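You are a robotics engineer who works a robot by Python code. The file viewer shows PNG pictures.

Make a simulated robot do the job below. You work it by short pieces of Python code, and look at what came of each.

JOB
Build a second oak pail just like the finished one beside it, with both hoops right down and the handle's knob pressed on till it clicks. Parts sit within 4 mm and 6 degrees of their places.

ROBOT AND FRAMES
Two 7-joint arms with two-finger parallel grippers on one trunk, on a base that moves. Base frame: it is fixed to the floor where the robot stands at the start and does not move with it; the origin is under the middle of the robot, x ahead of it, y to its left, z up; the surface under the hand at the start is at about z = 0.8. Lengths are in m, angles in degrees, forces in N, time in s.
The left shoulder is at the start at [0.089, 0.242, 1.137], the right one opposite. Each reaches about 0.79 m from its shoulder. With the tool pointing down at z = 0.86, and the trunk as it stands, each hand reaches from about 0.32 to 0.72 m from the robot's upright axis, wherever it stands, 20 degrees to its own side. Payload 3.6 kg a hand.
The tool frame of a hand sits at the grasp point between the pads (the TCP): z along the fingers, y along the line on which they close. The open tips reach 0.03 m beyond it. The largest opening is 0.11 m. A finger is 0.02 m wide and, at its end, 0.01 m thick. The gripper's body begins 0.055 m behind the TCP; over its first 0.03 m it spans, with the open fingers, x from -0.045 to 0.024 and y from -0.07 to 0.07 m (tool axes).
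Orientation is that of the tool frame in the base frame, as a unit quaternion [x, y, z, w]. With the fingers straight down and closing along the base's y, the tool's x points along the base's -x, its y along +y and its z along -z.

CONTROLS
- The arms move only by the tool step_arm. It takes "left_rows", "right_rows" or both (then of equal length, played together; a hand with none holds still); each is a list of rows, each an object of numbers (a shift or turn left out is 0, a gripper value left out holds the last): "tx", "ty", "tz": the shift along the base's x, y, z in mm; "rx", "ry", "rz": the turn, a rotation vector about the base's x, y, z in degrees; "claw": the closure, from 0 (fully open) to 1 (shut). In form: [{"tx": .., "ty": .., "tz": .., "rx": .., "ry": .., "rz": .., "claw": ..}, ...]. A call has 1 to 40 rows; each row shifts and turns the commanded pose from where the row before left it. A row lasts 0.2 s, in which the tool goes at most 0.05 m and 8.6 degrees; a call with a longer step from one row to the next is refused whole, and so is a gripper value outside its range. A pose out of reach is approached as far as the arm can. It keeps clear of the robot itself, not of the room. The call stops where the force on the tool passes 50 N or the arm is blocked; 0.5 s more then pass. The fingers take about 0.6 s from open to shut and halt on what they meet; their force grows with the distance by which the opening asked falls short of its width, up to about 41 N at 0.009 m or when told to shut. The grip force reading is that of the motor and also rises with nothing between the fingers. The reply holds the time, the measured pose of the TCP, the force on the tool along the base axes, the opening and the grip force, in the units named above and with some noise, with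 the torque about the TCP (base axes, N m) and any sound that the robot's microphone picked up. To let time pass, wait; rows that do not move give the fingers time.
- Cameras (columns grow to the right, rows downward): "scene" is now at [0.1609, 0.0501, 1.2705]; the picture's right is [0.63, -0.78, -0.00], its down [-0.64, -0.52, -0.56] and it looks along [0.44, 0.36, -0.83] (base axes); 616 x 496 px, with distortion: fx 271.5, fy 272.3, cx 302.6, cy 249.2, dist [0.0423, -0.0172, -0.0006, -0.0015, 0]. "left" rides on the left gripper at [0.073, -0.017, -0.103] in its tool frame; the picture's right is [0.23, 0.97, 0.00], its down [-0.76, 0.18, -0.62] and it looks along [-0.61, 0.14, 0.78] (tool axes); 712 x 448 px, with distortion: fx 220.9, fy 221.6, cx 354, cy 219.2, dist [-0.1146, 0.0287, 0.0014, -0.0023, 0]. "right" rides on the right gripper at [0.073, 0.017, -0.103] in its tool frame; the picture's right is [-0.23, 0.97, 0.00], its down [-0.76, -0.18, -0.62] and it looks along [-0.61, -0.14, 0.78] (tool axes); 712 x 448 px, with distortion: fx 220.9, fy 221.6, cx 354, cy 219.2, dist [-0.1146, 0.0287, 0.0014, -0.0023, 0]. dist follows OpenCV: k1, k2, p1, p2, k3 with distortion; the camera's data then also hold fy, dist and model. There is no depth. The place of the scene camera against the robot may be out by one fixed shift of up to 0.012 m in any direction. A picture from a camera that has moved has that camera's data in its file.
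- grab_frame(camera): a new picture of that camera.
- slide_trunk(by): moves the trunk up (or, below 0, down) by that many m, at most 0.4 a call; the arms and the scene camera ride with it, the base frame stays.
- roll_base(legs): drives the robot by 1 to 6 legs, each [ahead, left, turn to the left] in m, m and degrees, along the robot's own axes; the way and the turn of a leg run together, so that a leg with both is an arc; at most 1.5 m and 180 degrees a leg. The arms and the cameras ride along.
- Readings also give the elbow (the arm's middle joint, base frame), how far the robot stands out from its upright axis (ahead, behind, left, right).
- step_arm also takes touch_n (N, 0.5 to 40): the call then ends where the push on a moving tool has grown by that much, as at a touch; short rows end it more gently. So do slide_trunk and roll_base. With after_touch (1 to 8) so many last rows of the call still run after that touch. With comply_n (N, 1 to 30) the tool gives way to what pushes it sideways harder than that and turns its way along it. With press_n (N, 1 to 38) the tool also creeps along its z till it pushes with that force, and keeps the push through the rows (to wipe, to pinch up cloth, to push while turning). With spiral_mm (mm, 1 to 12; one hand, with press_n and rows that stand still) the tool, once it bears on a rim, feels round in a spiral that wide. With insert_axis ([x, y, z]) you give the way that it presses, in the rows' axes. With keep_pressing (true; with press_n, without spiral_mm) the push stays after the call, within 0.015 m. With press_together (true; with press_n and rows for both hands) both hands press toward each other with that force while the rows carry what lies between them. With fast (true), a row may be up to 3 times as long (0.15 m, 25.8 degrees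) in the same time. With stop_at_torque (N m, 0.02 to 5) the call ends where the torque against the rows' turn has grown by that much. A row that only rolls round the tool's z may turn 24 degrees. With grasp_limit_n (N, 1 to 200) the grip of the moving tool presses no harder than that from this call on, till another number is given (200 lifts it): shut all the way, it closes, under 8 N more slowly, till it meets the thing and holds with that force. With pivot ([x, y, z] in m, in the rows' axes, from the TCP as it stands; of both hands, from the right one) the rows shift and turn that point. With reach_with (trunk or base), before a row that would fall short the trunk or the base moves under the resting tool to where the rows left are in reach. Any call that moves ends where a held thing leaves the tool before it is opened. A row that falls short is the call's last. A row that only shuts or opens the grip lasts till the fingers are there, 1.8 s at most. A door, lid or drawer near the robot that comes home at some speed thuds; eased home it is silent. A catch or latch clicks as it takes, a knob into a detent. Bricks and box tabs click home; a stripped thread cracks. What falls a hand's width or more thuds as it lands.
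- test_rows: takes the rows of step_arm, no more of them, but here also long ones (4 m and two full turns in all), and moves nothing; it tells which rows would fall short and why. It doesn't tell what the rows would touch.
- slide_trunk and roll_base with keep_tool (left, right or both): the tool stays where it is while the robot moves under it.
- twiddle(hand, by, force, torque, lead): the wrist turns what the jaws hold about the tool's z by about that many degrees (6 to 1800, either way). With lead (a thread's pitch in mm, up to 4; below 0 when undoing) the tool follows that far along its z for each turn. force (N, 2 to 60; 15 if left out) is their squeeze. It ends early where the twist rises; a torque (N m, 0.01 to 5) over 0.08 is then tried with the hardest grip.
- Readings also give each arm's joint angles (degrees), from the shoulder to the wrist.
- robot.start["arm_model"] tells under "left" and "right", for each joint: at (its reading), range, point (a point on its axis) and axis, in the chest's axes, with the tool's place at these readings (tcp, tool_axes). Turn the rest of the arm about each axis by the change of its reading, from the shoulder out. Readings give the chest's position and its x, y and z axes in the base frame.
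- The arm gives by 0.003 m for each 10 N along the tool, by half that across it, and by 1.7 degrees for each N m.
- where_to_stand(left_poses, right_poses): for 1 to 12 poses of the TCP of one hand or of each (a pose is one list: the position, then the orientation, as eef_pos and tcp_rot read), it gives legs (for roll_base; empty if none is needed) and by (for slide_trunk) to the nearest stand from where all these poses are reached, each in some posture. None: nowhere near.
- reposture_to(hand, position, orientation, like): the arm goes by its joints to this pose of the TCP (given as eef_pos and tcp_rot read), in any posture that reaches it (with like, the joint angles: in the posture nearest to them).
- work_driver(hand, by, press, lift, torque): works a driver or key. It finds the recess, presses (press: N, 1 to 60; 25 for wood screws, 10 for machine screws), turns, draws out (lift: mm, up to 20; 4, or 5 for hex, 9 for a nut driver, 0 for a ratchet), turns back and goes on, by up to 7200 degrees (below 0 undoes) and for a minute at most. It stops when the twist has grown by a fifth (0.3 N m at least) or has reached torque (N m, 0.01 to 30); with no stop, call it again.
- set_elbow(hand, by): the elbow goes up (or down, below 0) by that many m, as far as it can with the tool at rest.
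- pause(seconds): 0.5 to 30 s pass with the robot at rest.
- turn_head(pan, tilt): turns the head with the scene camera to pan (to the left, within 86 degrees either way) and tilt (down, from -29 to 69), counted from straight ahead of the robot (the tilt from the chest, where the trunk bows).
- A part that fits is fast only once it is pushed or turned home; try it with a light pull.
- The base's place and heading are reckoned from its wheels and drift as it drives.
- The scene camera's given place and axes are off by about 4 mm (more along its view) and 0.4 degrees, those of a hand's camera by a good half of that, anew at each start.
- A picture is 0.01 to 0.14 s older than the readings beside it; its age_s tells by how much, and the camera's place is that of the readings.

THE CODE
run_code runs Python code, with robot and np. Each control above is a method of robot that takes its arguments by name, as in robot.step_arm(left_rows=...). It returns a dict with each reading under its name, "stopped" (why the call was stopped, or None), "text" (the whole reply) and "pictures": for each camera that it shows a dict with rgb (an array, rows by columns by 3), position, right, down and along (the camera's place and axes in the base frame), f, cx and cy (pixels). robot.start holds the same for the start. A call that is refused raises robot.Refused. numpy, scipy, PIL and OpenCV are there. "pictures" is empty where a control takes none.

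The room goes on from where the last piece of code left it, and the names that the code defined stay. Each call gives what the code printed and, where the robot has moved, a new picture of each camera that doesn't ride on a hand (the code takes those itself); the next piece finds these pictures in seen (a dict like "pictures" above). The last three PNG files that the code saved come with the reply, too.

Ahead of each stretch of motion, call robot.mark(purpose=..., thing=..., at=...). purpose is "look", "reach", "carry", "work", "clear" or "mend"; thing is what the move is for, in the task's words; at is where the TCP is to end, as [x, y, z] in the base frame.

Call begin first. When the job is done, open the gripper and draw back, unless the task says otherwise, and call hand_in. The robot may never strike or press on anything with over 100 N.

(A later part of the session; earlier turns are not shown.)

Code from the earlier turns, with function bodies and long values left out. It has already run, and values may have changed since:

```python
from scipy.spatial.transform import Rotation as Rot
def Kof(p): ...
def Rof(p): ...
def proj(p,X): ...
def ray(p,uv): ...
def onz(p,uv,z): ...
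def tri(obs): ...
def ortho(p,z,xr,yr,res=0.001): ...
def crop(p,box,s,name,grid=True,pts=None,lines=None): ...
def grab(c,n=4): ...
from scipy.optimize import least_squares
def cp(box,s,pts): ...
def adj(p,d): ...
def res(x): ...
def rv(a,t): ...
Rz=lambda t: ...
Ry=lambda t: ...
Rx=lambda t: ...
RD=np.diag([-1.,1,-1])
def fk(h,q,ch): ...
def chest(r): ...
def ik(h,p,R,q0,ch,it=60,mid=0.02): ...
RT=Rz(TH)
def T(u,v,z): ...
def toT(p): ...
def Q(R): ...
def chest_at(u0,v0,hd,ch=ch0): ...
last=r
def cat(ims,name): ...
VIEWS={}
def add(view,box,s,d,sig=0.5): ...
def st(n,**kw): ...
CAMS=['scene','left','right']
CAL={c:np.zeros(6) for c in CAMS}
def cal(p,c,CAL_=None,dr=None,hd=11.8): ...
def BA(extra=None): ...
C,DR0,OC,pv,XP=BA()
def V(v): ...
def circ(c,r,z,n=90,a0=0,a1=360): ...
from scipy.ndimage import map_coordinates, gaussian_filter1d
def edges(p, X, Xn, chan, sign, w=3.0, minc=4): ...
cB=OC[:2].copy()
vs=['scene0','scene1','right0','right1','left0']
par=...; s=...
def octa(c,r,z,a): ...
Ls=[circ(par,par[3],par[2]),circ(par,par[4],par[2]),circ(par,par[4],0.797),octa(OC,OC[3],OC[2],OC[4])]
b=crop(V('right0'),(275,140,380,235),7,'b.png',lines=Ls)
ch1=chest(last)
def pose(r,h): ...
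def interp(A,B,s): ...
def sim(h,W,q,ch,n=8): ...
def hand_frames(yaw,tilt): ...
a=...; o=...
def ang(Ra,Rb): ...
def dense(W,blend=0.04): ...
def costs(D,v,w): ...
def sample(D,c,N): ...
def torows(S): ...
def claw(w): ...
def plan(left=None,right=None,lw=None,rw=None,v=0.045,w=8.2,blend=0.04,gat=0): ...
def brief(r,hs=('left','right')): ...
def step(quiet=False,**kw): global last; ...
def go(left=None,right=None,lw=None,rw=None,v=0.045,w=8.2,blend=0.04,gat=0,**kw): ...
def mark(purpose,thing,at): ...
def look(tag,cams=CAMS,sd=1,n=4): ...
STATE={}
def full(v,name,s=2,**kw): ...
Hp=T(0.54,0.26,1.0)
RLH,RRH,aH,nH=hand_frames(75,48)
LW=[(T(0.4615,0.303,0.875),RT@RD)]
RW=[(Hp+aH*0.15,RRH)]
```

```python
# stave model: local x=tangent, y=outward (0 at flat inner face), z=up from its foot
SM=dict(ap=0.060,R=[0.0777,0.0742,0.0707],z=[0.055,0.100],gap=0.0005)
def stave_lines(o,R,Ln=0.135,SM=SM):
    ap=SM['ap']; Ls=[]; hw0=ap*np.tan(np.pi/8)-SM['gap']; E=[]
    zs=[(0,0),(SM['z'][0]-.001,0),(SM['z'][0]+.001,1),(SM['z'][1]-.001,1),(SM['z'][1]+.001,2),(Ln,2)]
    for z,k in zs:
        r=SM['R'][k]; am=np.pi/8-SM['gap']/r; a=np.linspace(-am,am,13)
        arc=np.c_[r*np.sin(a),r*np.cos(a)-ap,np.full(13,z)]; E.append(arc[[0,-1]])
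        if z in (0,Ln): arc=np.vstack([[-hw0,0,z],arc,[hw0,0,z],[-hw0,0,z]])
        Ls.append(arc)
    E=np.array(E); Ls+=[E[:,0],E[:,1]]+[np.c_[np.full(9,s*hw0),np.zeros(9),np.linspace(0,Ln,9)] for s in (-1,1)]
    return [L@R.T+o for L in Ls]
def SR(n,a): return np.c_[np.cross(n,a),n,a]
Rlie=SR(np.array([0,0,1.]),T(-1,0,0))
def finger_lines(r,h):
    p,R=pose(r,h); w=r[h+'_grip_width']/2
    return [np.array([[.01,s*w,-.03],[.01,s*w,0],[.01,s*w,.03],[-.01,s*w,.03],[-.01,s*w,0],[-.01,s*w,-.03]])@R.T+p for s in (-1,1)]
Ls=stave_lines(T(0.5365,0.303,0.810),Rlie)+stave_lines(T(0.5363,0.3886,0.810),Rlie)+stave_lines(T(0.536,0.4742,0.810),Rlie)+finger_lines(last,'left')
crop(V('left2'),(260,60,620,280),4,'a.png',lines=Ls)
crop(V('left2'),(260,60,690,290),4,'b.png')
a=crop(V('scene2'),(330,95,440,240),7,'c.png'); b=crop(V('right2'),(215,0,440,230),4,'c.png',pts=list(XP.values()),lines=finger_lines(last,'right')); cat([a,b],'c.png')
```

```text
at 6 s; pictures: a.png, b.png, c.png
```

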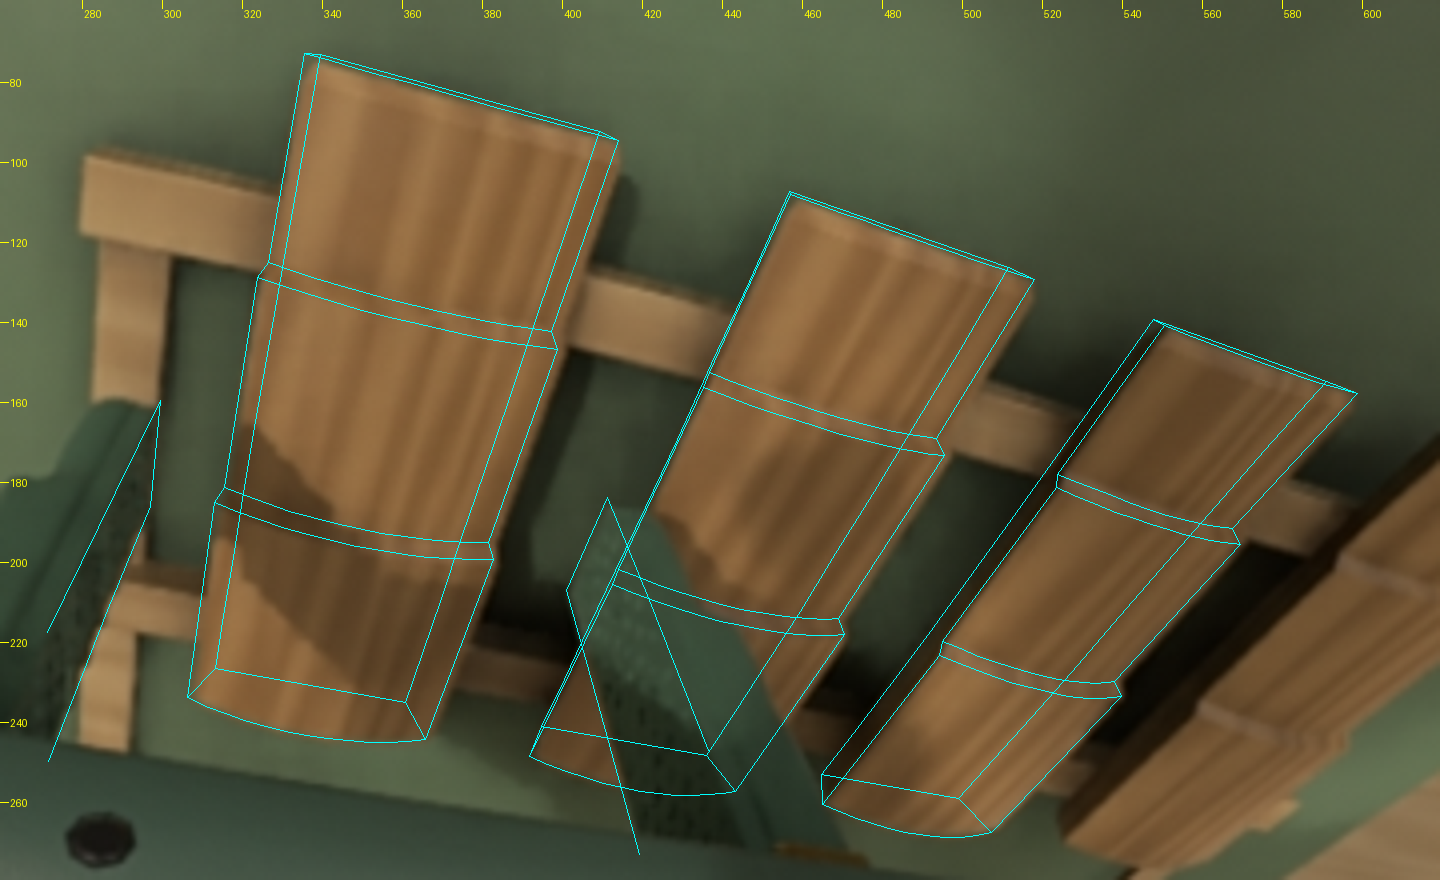

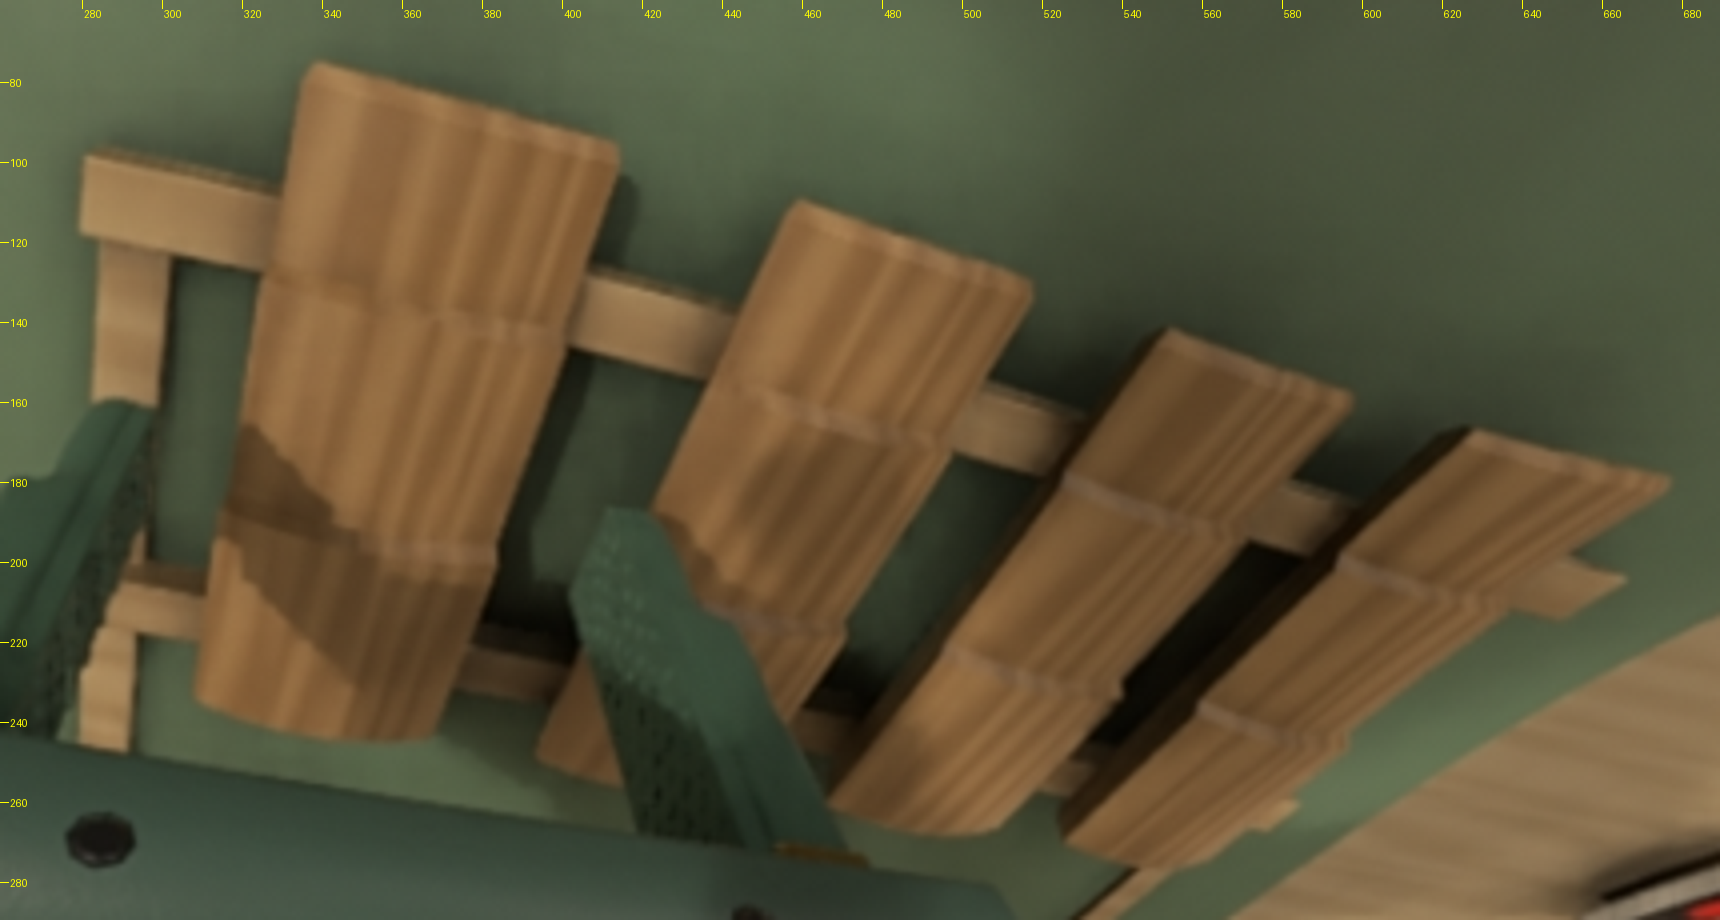

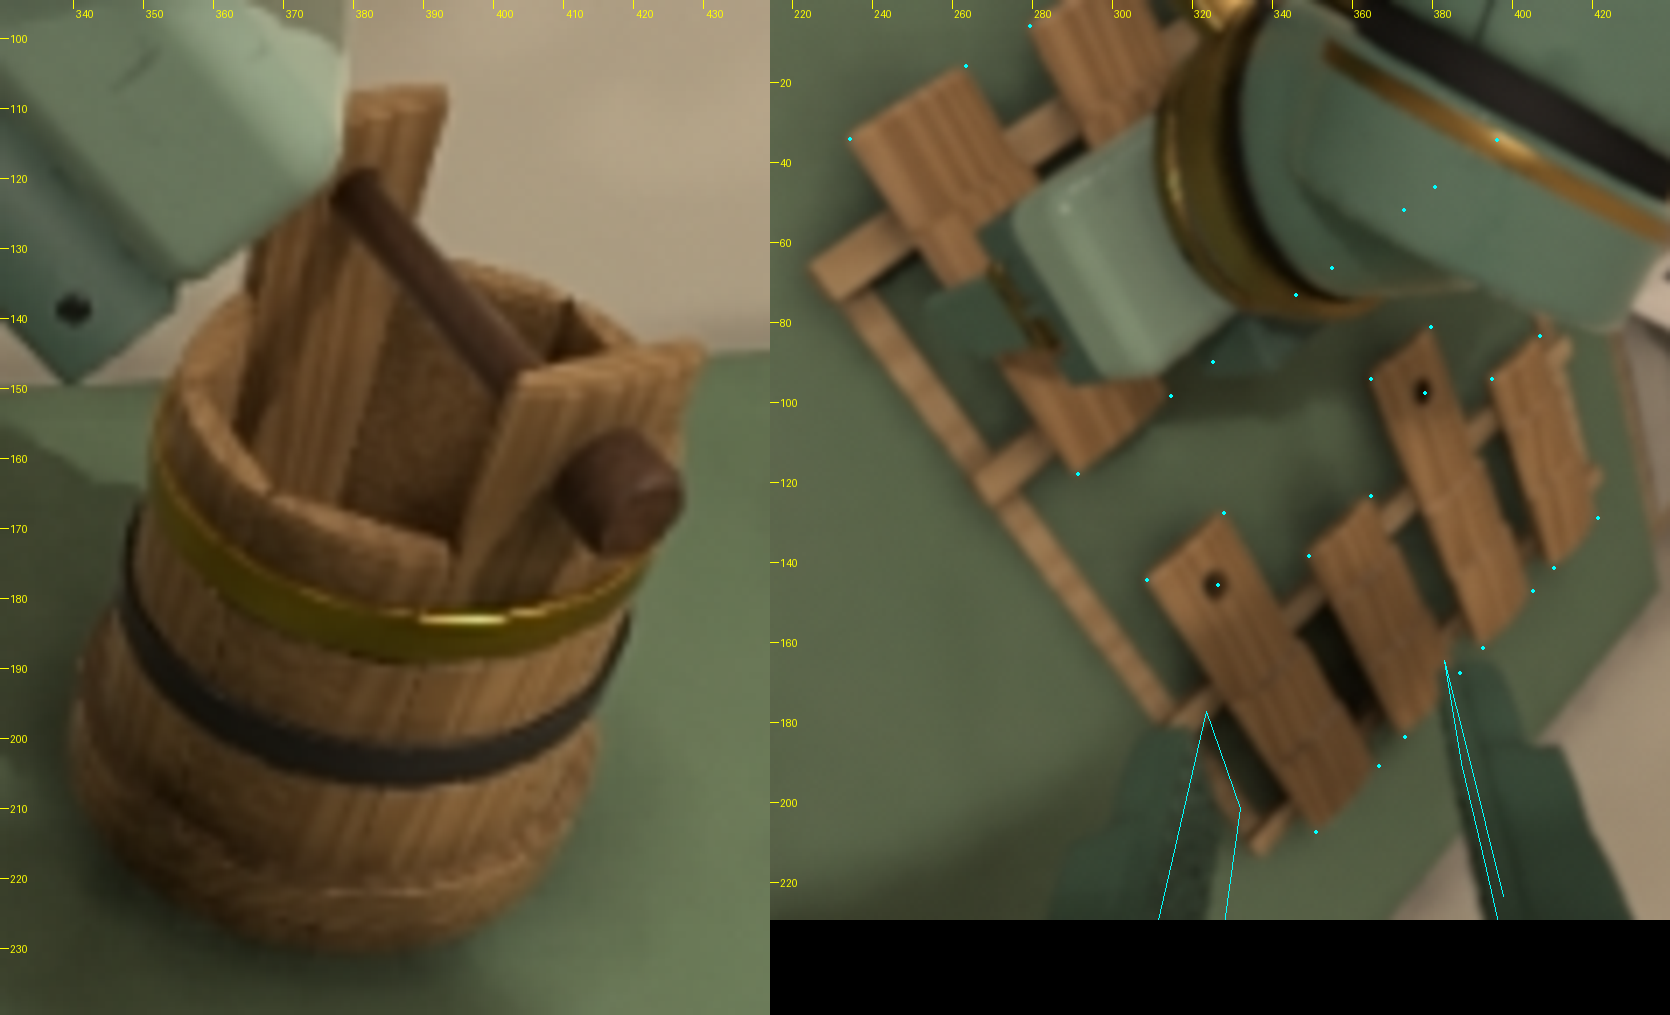

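```python
add('left2',(260,60),4,{**st('F0',br=(195,697),bl=(436,737)),**st('F1',br=(535,757)),**st('F2',br=(827,803),bl=(997,828)),**st('F3',br=(1064,842))},0.5)
add('left2',(260,60),4,{**st('F0',tr=(315,63),tl=(616,145)),**st('F1',tr=(799,200),tl=(1031,283)),**st('F2',tr=(1170,328),tl=(1353,396)),**st('F3',tr=(1474,429),tl=(1671,479))},1.0)
add('right2',(215-770/4,0),4,{**st('B0',h=(1214,585),tr=(1146,578),tl=(1223,515),br=(1318,828)),**st('B2',h=(1422,391),tr=(1369,375),tl=(1428,329),br=(1484,645)),**st('F0',br=(1079,473),tr=(848,139),tl=(962,67)),**st('B1',tr=(1307,553),br=(1404,733))},0.5)
C,DR0,OC,pv,XP=BA(); CAL.update(C); print(C,DR0,OC)
for n in ['F0','F1','F2','F3','B0','B1','B2','B3']:
    print(n,[toT(XP[n+k]).round(4).tolist() for k in ['tr','tl','br','bl','h'] if n+k in XP])
# black hoop on the table
def fitcirc(specs,par,its=4,w=3,free=None,prior=None):
    par=np.array(par,float); free=list(range(len(par))) if free is None else free
    for it in range(its):
        E=[(p,fn,edges(p,fn(par,0),fn(par,0.001),ch,sg,w=w)) for p,fn,ch,sg in specs]
        def f(y):
            x=par.copy(); x[free]=y
            r=[np.sum((proj(p,fn(x,0))-e[0])*e[1],1)[e[2]] for p,fn,e in E]
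            if prior: r.append(np.array(prior(x)))
            return np.concatenate(r)
        s=least_squares(f,par[free],loss='soft_l1',f_scale=0.3,x_scale='jac'); par[free]=s.x
    return par,np.median(np.abs(s.fun)),len(s.fun)
cK=onz(V('scene1'),[(366,313)],0.808)[0]; print(cK,toT(cK))
def hoop_lines(c,ri,ro,z0,z1): return [circ(c,ri,z1),circ(c,ro,z1),circ(c,ro,z0),circ(c,ri,z0)]
a=crop(V('left0'),(135,0,265,135),6,'a.png'); b=crop(V('left2'),(0,0,115,160),6,'a.png'); cat([a,b],'a.png')
a=crop(V('right2'),(0,85,180,245),5,'a.png'); b=crop(V('scene1'),(315,265,420,365),7,'a.png');cat([a,b],'b.png')
cM=T(0.680,-0.066,0)
Ls=[circ(cM,0.087,0.799),circ(cM,0.087,0.826),circ(cM,0.078,0.865),circ(cM,0.078,0.879),circ(cM,0.075,0.91),circ(cM,0.075,0.924),circ(cM,0.07,0.945)]
a=crop(V('left1'),(0,150,180,310),5,'c.png',lines=Ls); b=crop(V('scene2'),(330,95,440,240),6,'c.png',lines=Ls); cat([a,b],'c.png')
a=crop(V('left0'),(135,0,265,135),6,'a.png'); b=crop(V('left2'),(0,0,115,160),6,'a.png'); cat([a,b],'a.png')
```

```text
rms 0.5762042028339422
{'scene': array([-0.0021,  0.0004, -0.0081,  0.0038,  0.0005,  0.002 ]), 'left': array([ 0.0002, -0.001 , -0.0006,  0.0006,  0.0031, -0.0014]), 'right': array([ 0.0013, -0.001 ,  0.0002, -0.0008,  0.0015,  0.0048]), 'shift': array([ 0.0019, -0.0012,  0.006 ])} [0.001  0.0021 0.005 ] [ 0.5066 -0.0503  0.825   0.0631 56.1379]
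F0 [[0.4015, 0.2781, 0.8147], [0.4014, 0.3305, 0.8157], [0.5364, 0.2759, 0.8217], [0.5361, 0.3346, 0.8213]]
F1 [[0.4008, 0.3636, 0.8156], [0.401, 0.4166, 0.8155], [0.5361, 0.3612, 0.8224], [0.5357, 0.42, 0.8222]]
F2 [[0.4, 0.449, 0.8161], [0.4007, 0.5017, 0.8158], [0.536, 0.4472, 0.8219], [0.535, 0.5055, 0.8223]]
F3 [[0.3996, 0.5346, 0.8158], [0.3999, 0.5875, 0.8157], [0.535, 0.5318, 0.8229], [0.5354, 0.5904, 0.821]]
B0 [[0.5958, 0.2783, 0.8148], [0.5984, 0.3326, 0.8126], [0.7779, 0.2757, 0.8252], [0.7812, 0.3351, 0.824], [0.6192, 0.3043, 0.823]]
B1 [[0.6466, 0.3637, 0.8151], [0.6463, 0.4172, 0.8161], [0.7817, 0.3627, 0.8225], [0.7801, 0.4209, 0.8233]]
B2 [[0.5946, 0.4486, 0.816], [0.5959, 0.5033, 0.8145], [0.7805, 0.4473, 0.8233], [0.7798, 0.5059, 0.8233], [0.6188, 0.4754, 0.8223]]
B3 [[0.6438, 0.5336, 0.8176], [0.645, 0.587, 0.8169], [0.7808, 0.5324, 0.8225], [0.7803, 0.5909, 0.8228]]
[0.3792 0.1802 0.808 ] [0.4196 0.0155 0.808 ]
at 6 s; pictures: b.png, c.png, a.png
```

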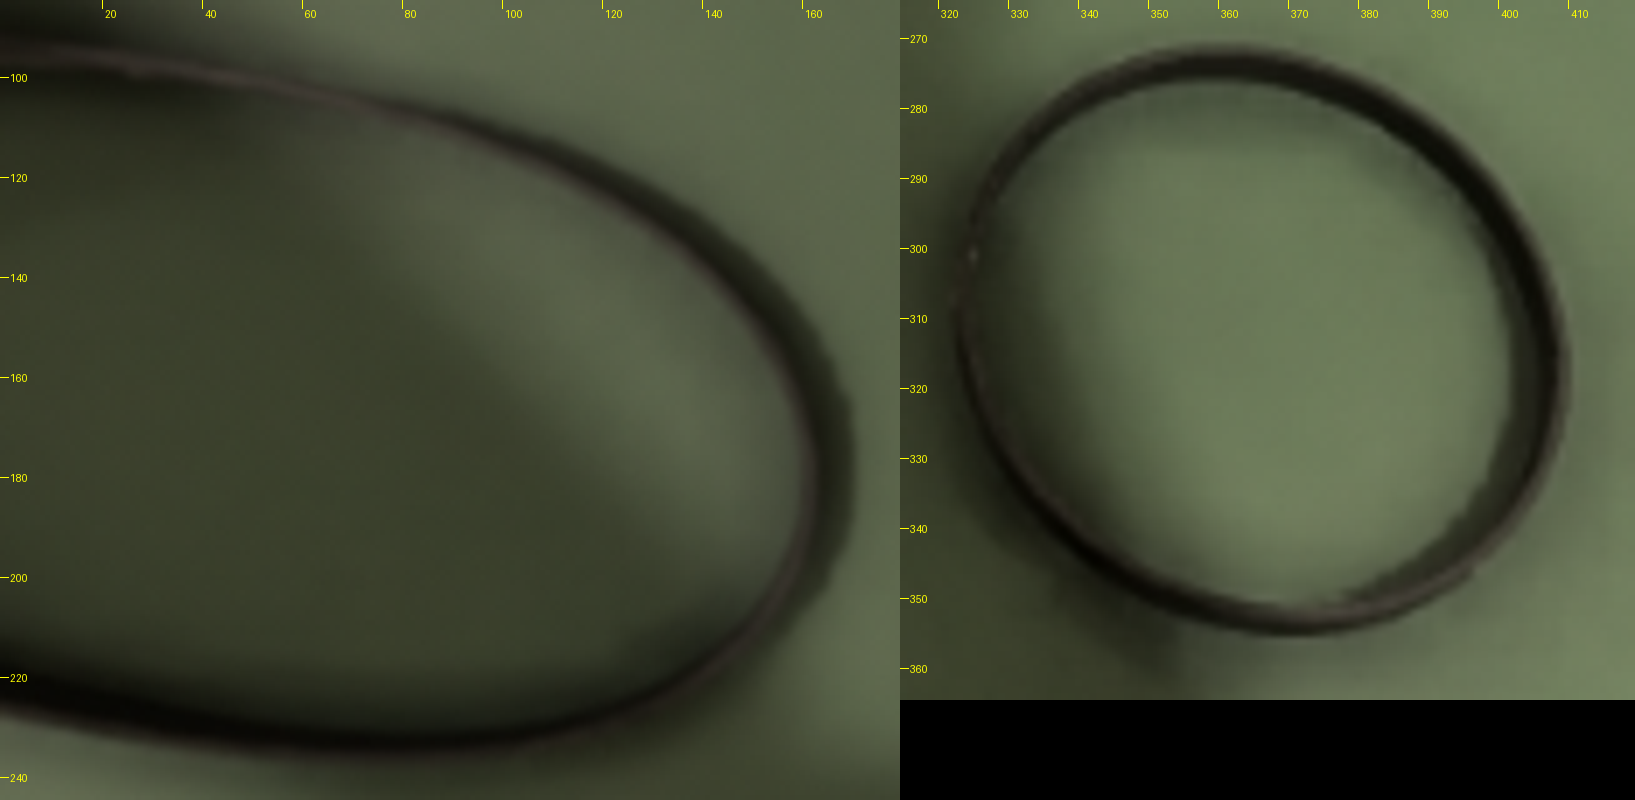

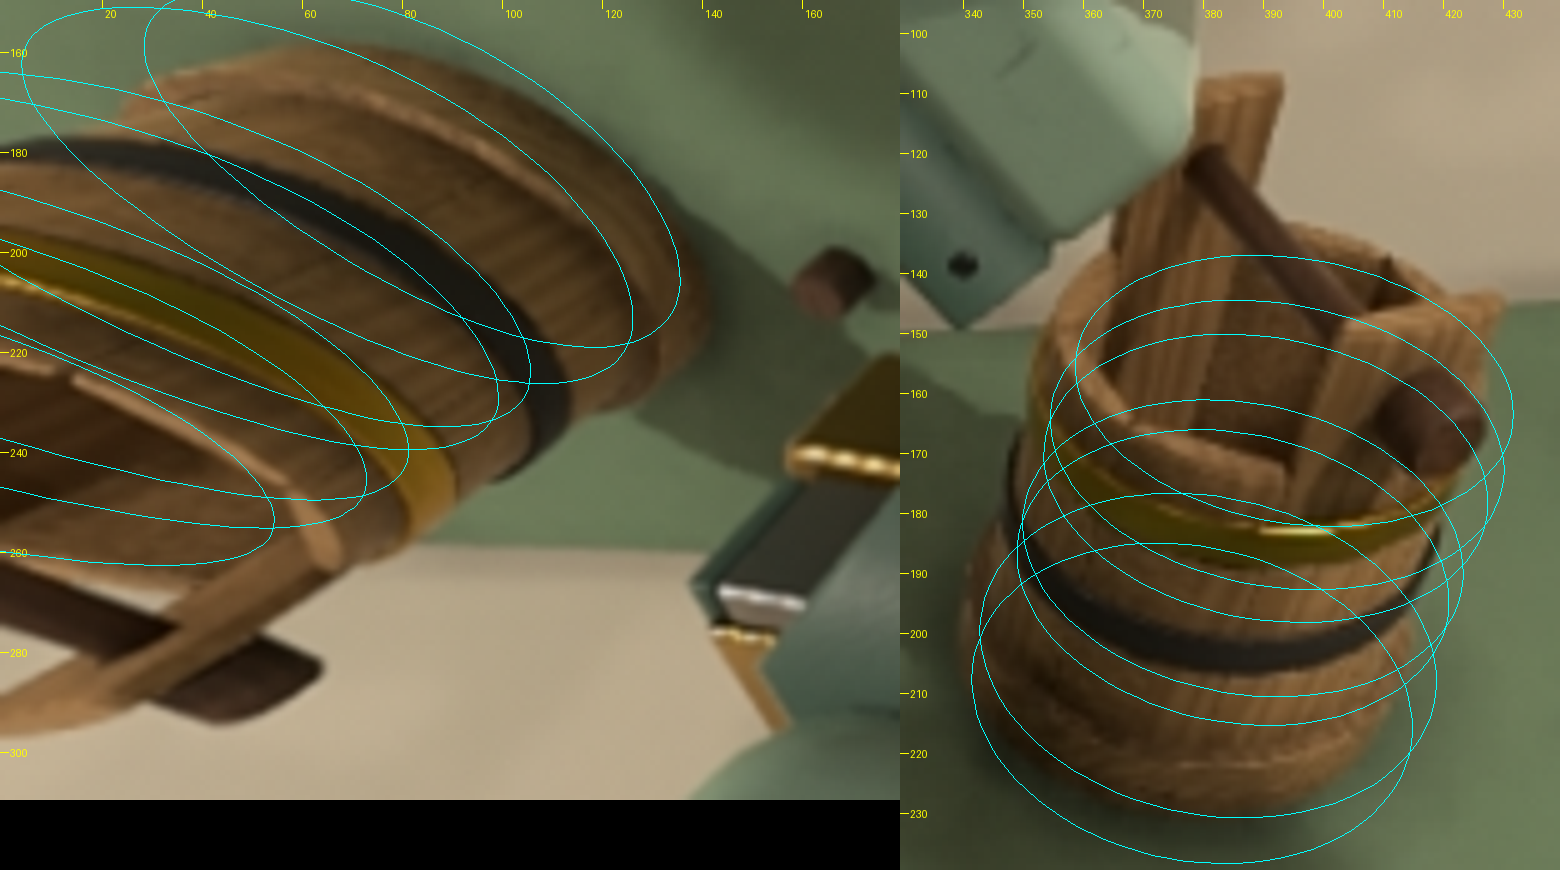

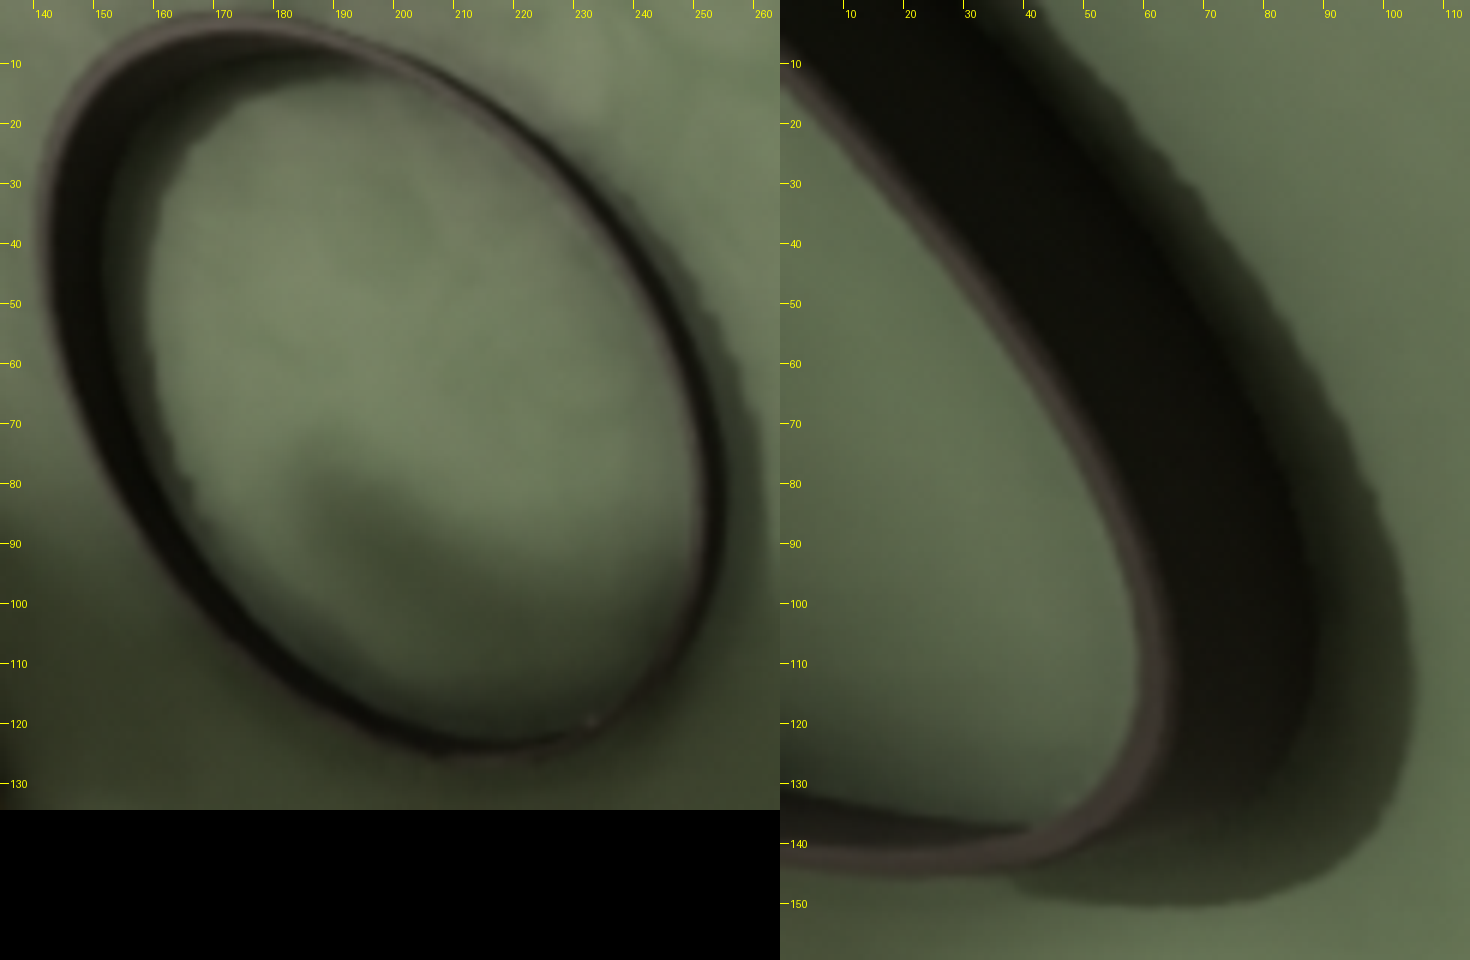

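```python
STV={'F0':(0.5363,0.304,0.135),'F1':(0.5359,0.3895,0.135),'F2':(0.5355,0.475,0.135),'F3':(0.5352,0.5605,0.135),'B0':(0.781,0.3045,0.185),'B1':(0.781,0.390,0.135),'B2':(0.7803,0.4755,0.185),'B3':(0.780,0.5605,0.135)}
ZG=0.8335; GA=0.075
pg=T(STV['F0'][0]-GA,STV['F0'][1],ZG)
mark('reach','stave',pg)
k=plan([(pg,RT@RD)],v=0.02); k['left_rows']+=[{'claw':1.0}]
step(**k,grasp_limit_n=28)
look('3',['left'])
crop(V('left3'),(230,0,520,290),4,'a.png',lines=stave_lines(T(0.5363,0.304,0.810),Rlie)+finger_lines(last,'left'))
```

```text
t 8.1 stopped: None ["left joints allow a turn about the tool's z of: [310.0, -50.0]"]
  left T [0.4614 0.3041 0.8351] F [0.4, 0.5, -0.8] M [0.02, 0.03, 0.03] w 0.055 25.6 q [63, 55, -72, 132, 103, -115, 122]
  right T [0.5135 0.162  1.1101] F [0.1, -0.2, 0.2] M [-0.02, 0.0, 0.01] w 0.0403 0.0 q [114, 20, -84, 104, 124, -65, 106]
at 8 s; pictures: scene, a.png
```

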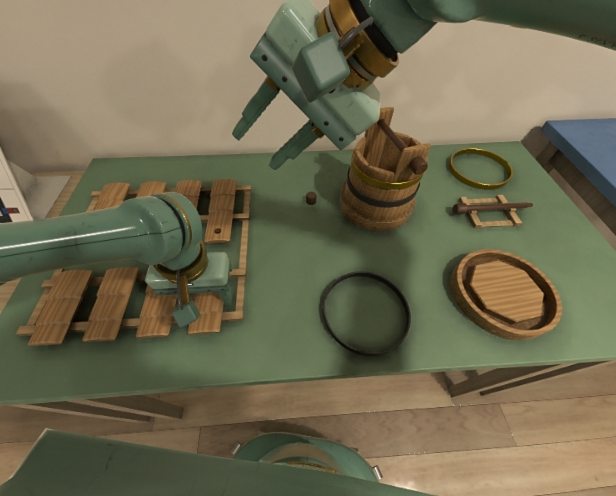

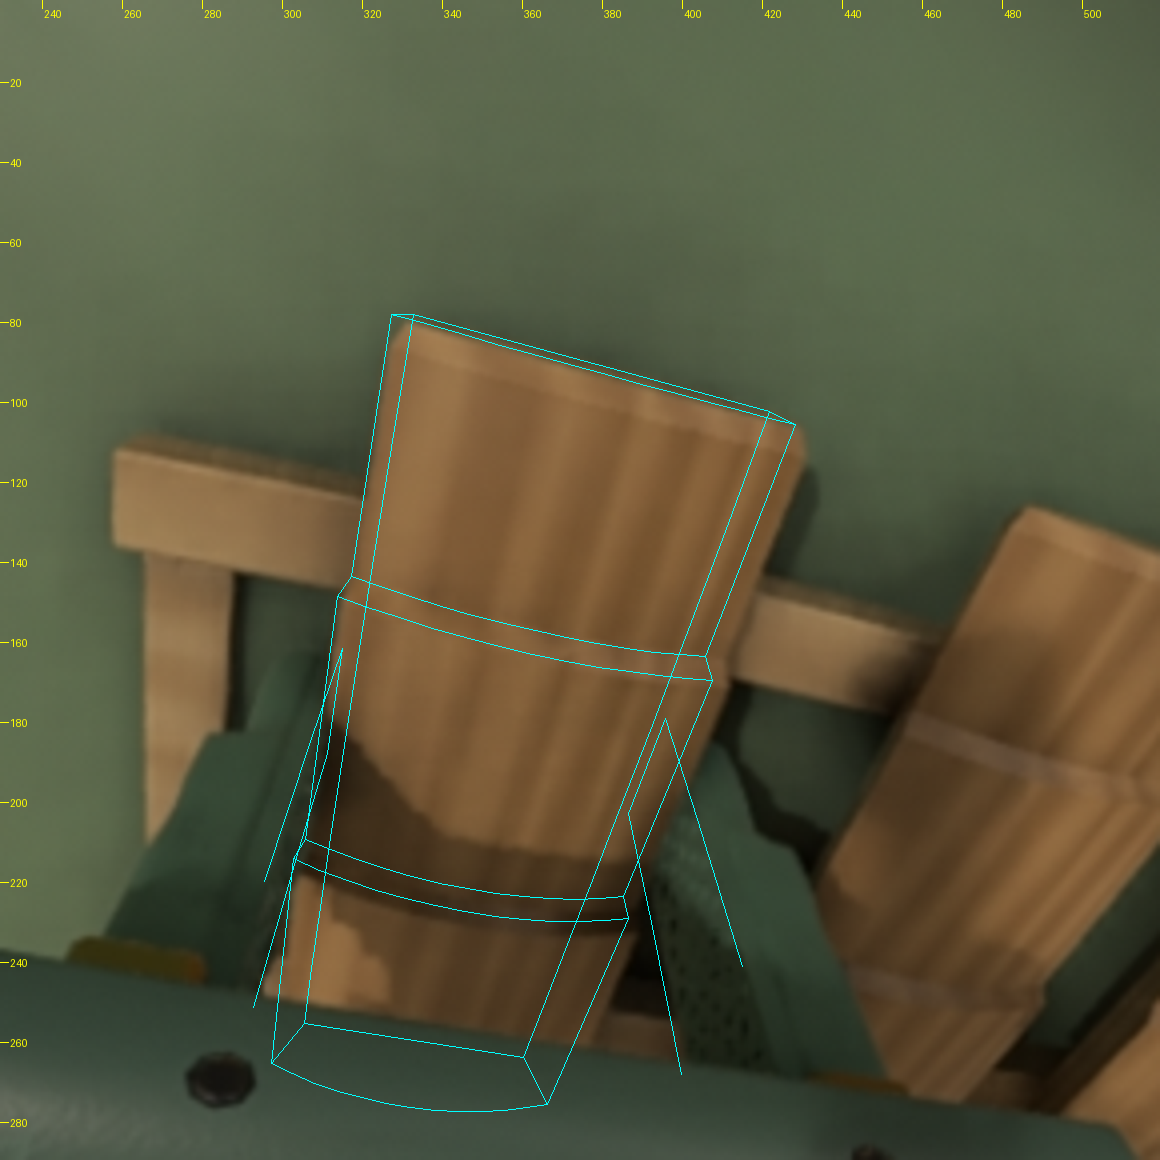

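```python
pL,RL=pose(last,'left'); inL=(RL.T@(T(0.5363,0.304,0.810)-pL),RL.T@Rlie); print(inL)
mark('carry','stave',Hp)
go([(pg+[0,0,0.07],RT@RD),(Hp,RLH)])
look('4')
pL,RL=pose(last,'left'); Ls=stave_lines(pL+RL@inL[0],RL@inL[1])+finger_lines(last,'left')+finger_lines(last,'right')
crop(V('scene4'),(100,60,340,300),4,'a.png',lines=Ls)
crop(V('left4'),(230,0,520,290),4,'b.png',lines=Ls)
crop(V('right4'),(260,100,460,290),6,'c.png',lines=Ls)
```

```text
(array([-0.0748, -0.0002,  0.0255]), array([[ 0.0003, -0.0051,  1.    ],
       [-1.    ,  0.0051,  0.0003],
       [-0.0051, -1.    , -0.0051]]))
t 10.9 stopped: stopped in row 13 (left hand): the held thing left the tool; the commanded pose is now the measured one ["left joints allow a turn about the tool's z of: [360.0, -30.0]", 'stopped in row 13 (left hand): the held thing left the tool; the commanded pose is now the measured one']
  left T [0.537  0.261  0.9945] F [-0.4, -0.6, -0.1] M [0.01, 0.03, 0.03] w 0.0295 0.0 q [74, 63, -59, 113, 141, -84, 150]
  right T [0.5134 0.1621 1.1101] F [-0.2, -0.3, 0.1] M [0.02, 0.04, 0.01] w 0.0403 0.0 q [114, 20, -84, 104, 124, -65, 106]
  err left [-3.1 -0.3 -5.5] [ 2.07 -1.12 -2.77]
at 12 s; pictures: scene, a.png, b.png, c.png
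```

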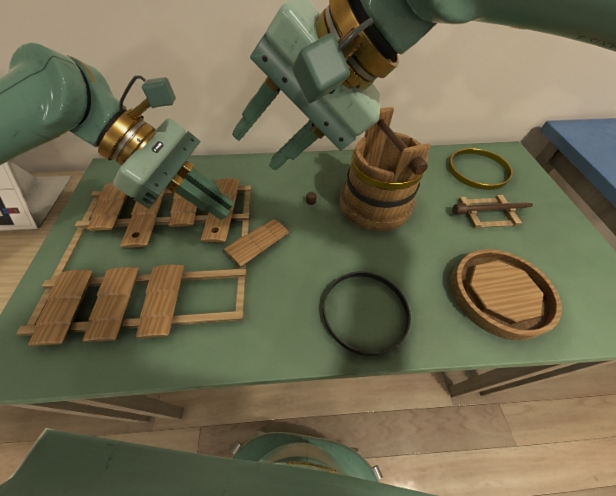

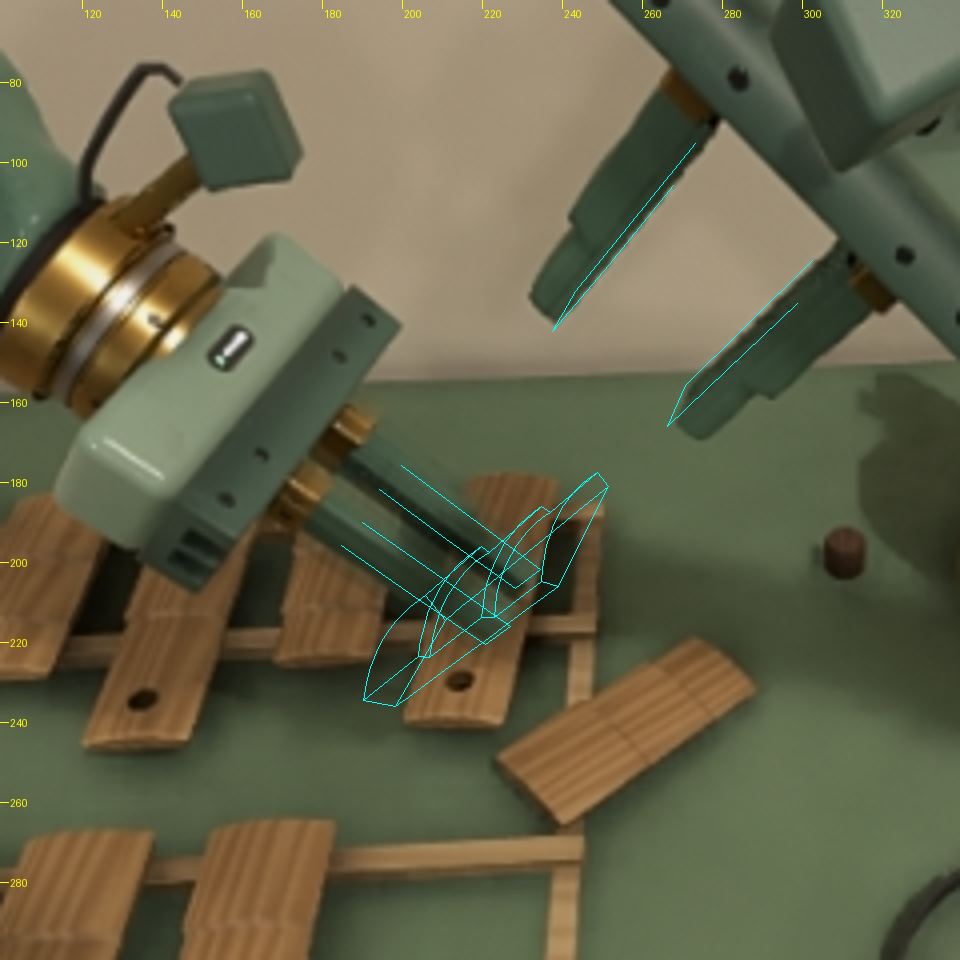

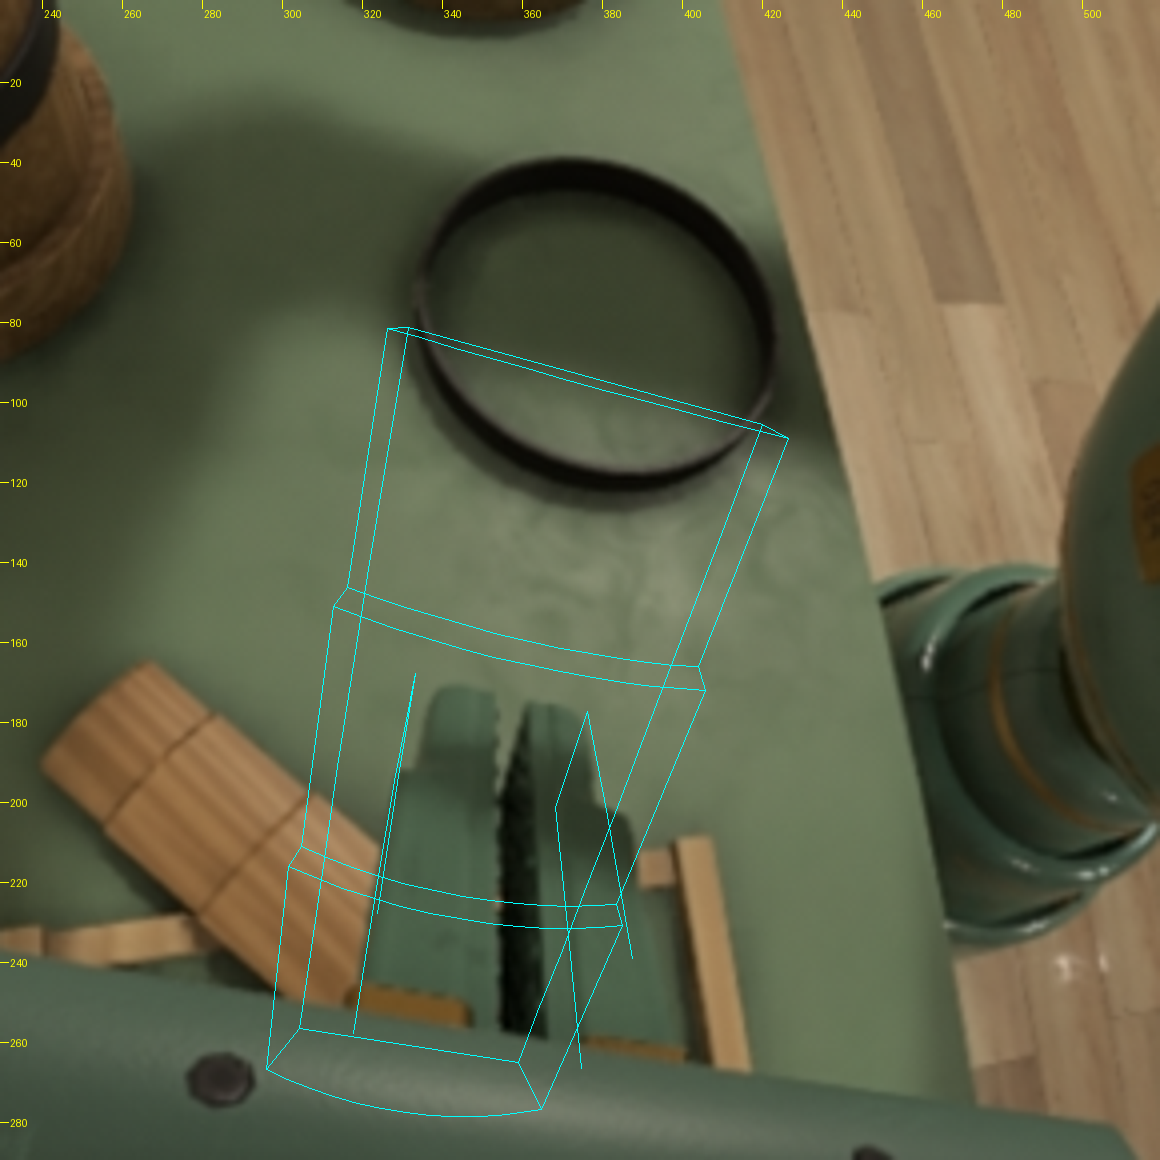

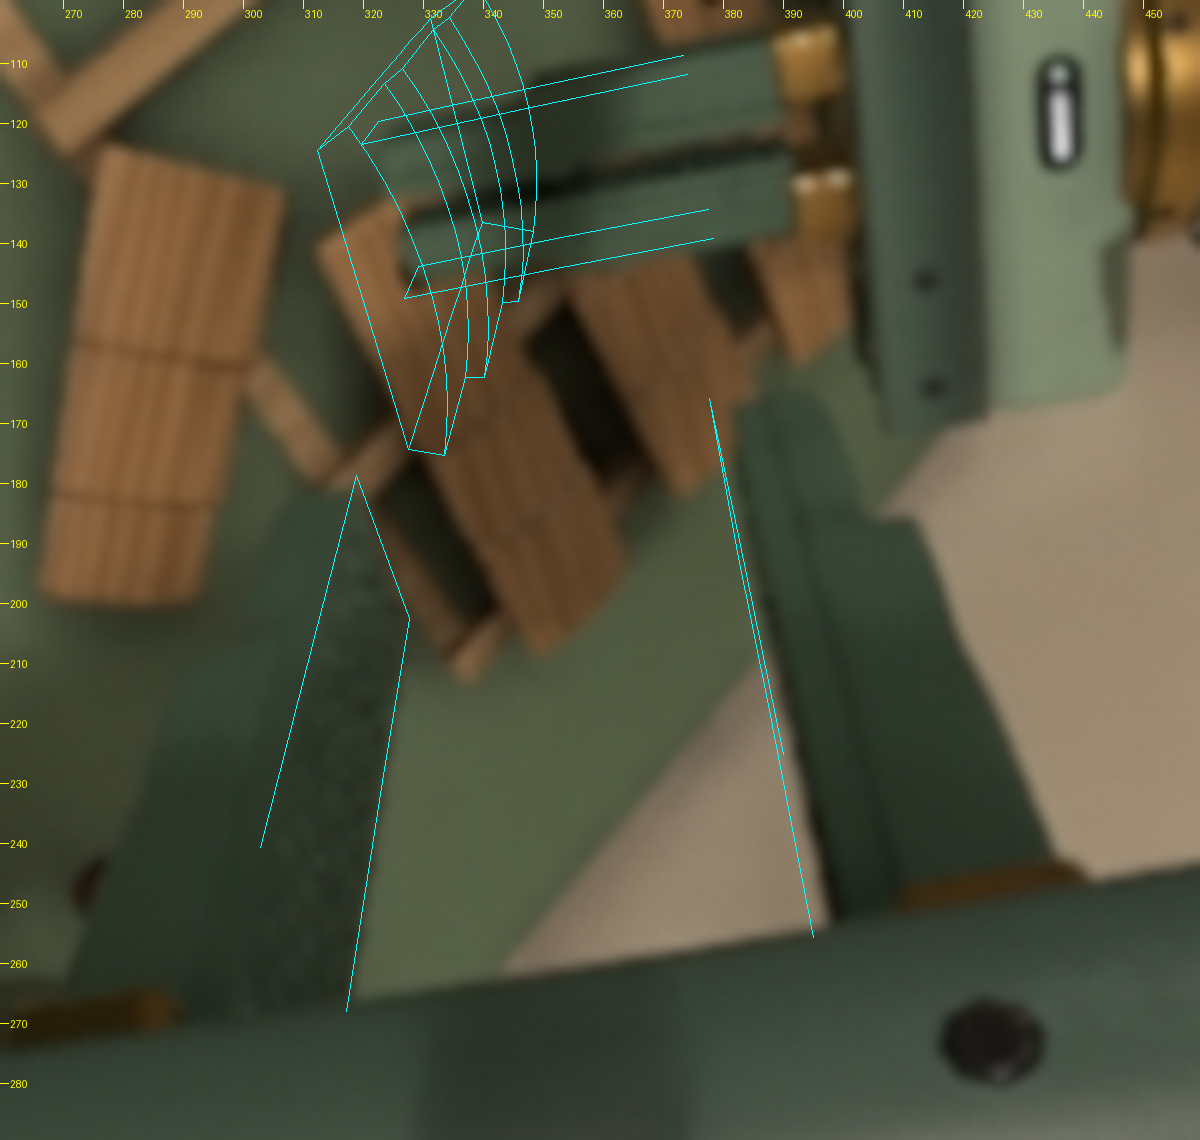

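```python
print(last['text'])
Ls=stave_lines(T(0.5363,0.304,0.810),Rlie)+stave_lines(T(0.5359,0.3905,0.810),Rlie)+stave_lines(T(0.5355,0.476,0.810),Rlie)
crop(V('left3'),(230,50,712,320),3,'a.png',lines=Ls)
p=V('left3').copy(); p['rgb']=(255*(p['rgb']/255.)**0.55).astype(np.uint8)
crop(p,(260,130,460,280),7,'b.png')
p=V('left4').copy(); p['rgb']=(255*(p['rgb']/255.)**0.55).astype(np.uint8)
a=crop(p,(310,160,410,270),7,'c.png')
p=V('scene4').copy(); p['rgb']=(255*(p['rgb']/255.)**0.55).astype(np.uint8)
b=crop(p,(220,70,330,180),8,'c.png'); cat([a,b],'c.png')
```

```text
t: 10.9
left_eef_pos: [0.39, 0.4521, 0.9945]
left_tcp_rot: [0.678, -0.622, 0.297, 0.255]
left_ft_force: [-0.4, -0.6, -0.1]
left_torque: [0.01, 0.03, 0.03]
left_grip_width: 0.0295
left_gripper_force: 0.0
left_joint angles: [74.4, 62.8, -58.8, 112.9, 141.2, -83.9, 150.4]
left_elbow: [0.1233, 0.7252, 1.0723]
right_eef_pos: [0.4074, 0.352, 1.1101]
right_tcp_rot: [-0.067, 0.932, 0.357, -0.024]
right_ft_force: [-0.2, -0.3, 0.1]
right_torque: [0.02, 0.04, 0.01]
right_grip_width: 0.0403
right_gripper_force: 0.0
right_joint angles: [114.3, 20.3, -83.9, 103.6, 123.5, -64.9, 105.8]
right_elbow: [0.4294, -0.059, 1.2118]
left joints allow a turn about the tool's z of: [360.0, -30.0]
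trunk travel left (down, up): [-0.254, 0.509]
robot x, y, heading: [-0.0057, 0.1762, 11.8]
stands out: [0.519, 0.299, 0.582, 0.379]
chest position: [0.058, 0.1924, 1.1408]
chest axes: [[0.9602, 0.2022, -0.1926], [-0.2061, 0.9785, -0.0002], [0.1884, 0.0399, 0.9813]]
head pan, tilt: [8.0, 55.1]
stopped in row 13 (left hand): the held thing left the tool; the commanded pose is now the measured one
at 12 s; pictures: a.png, b.png, c.png
```

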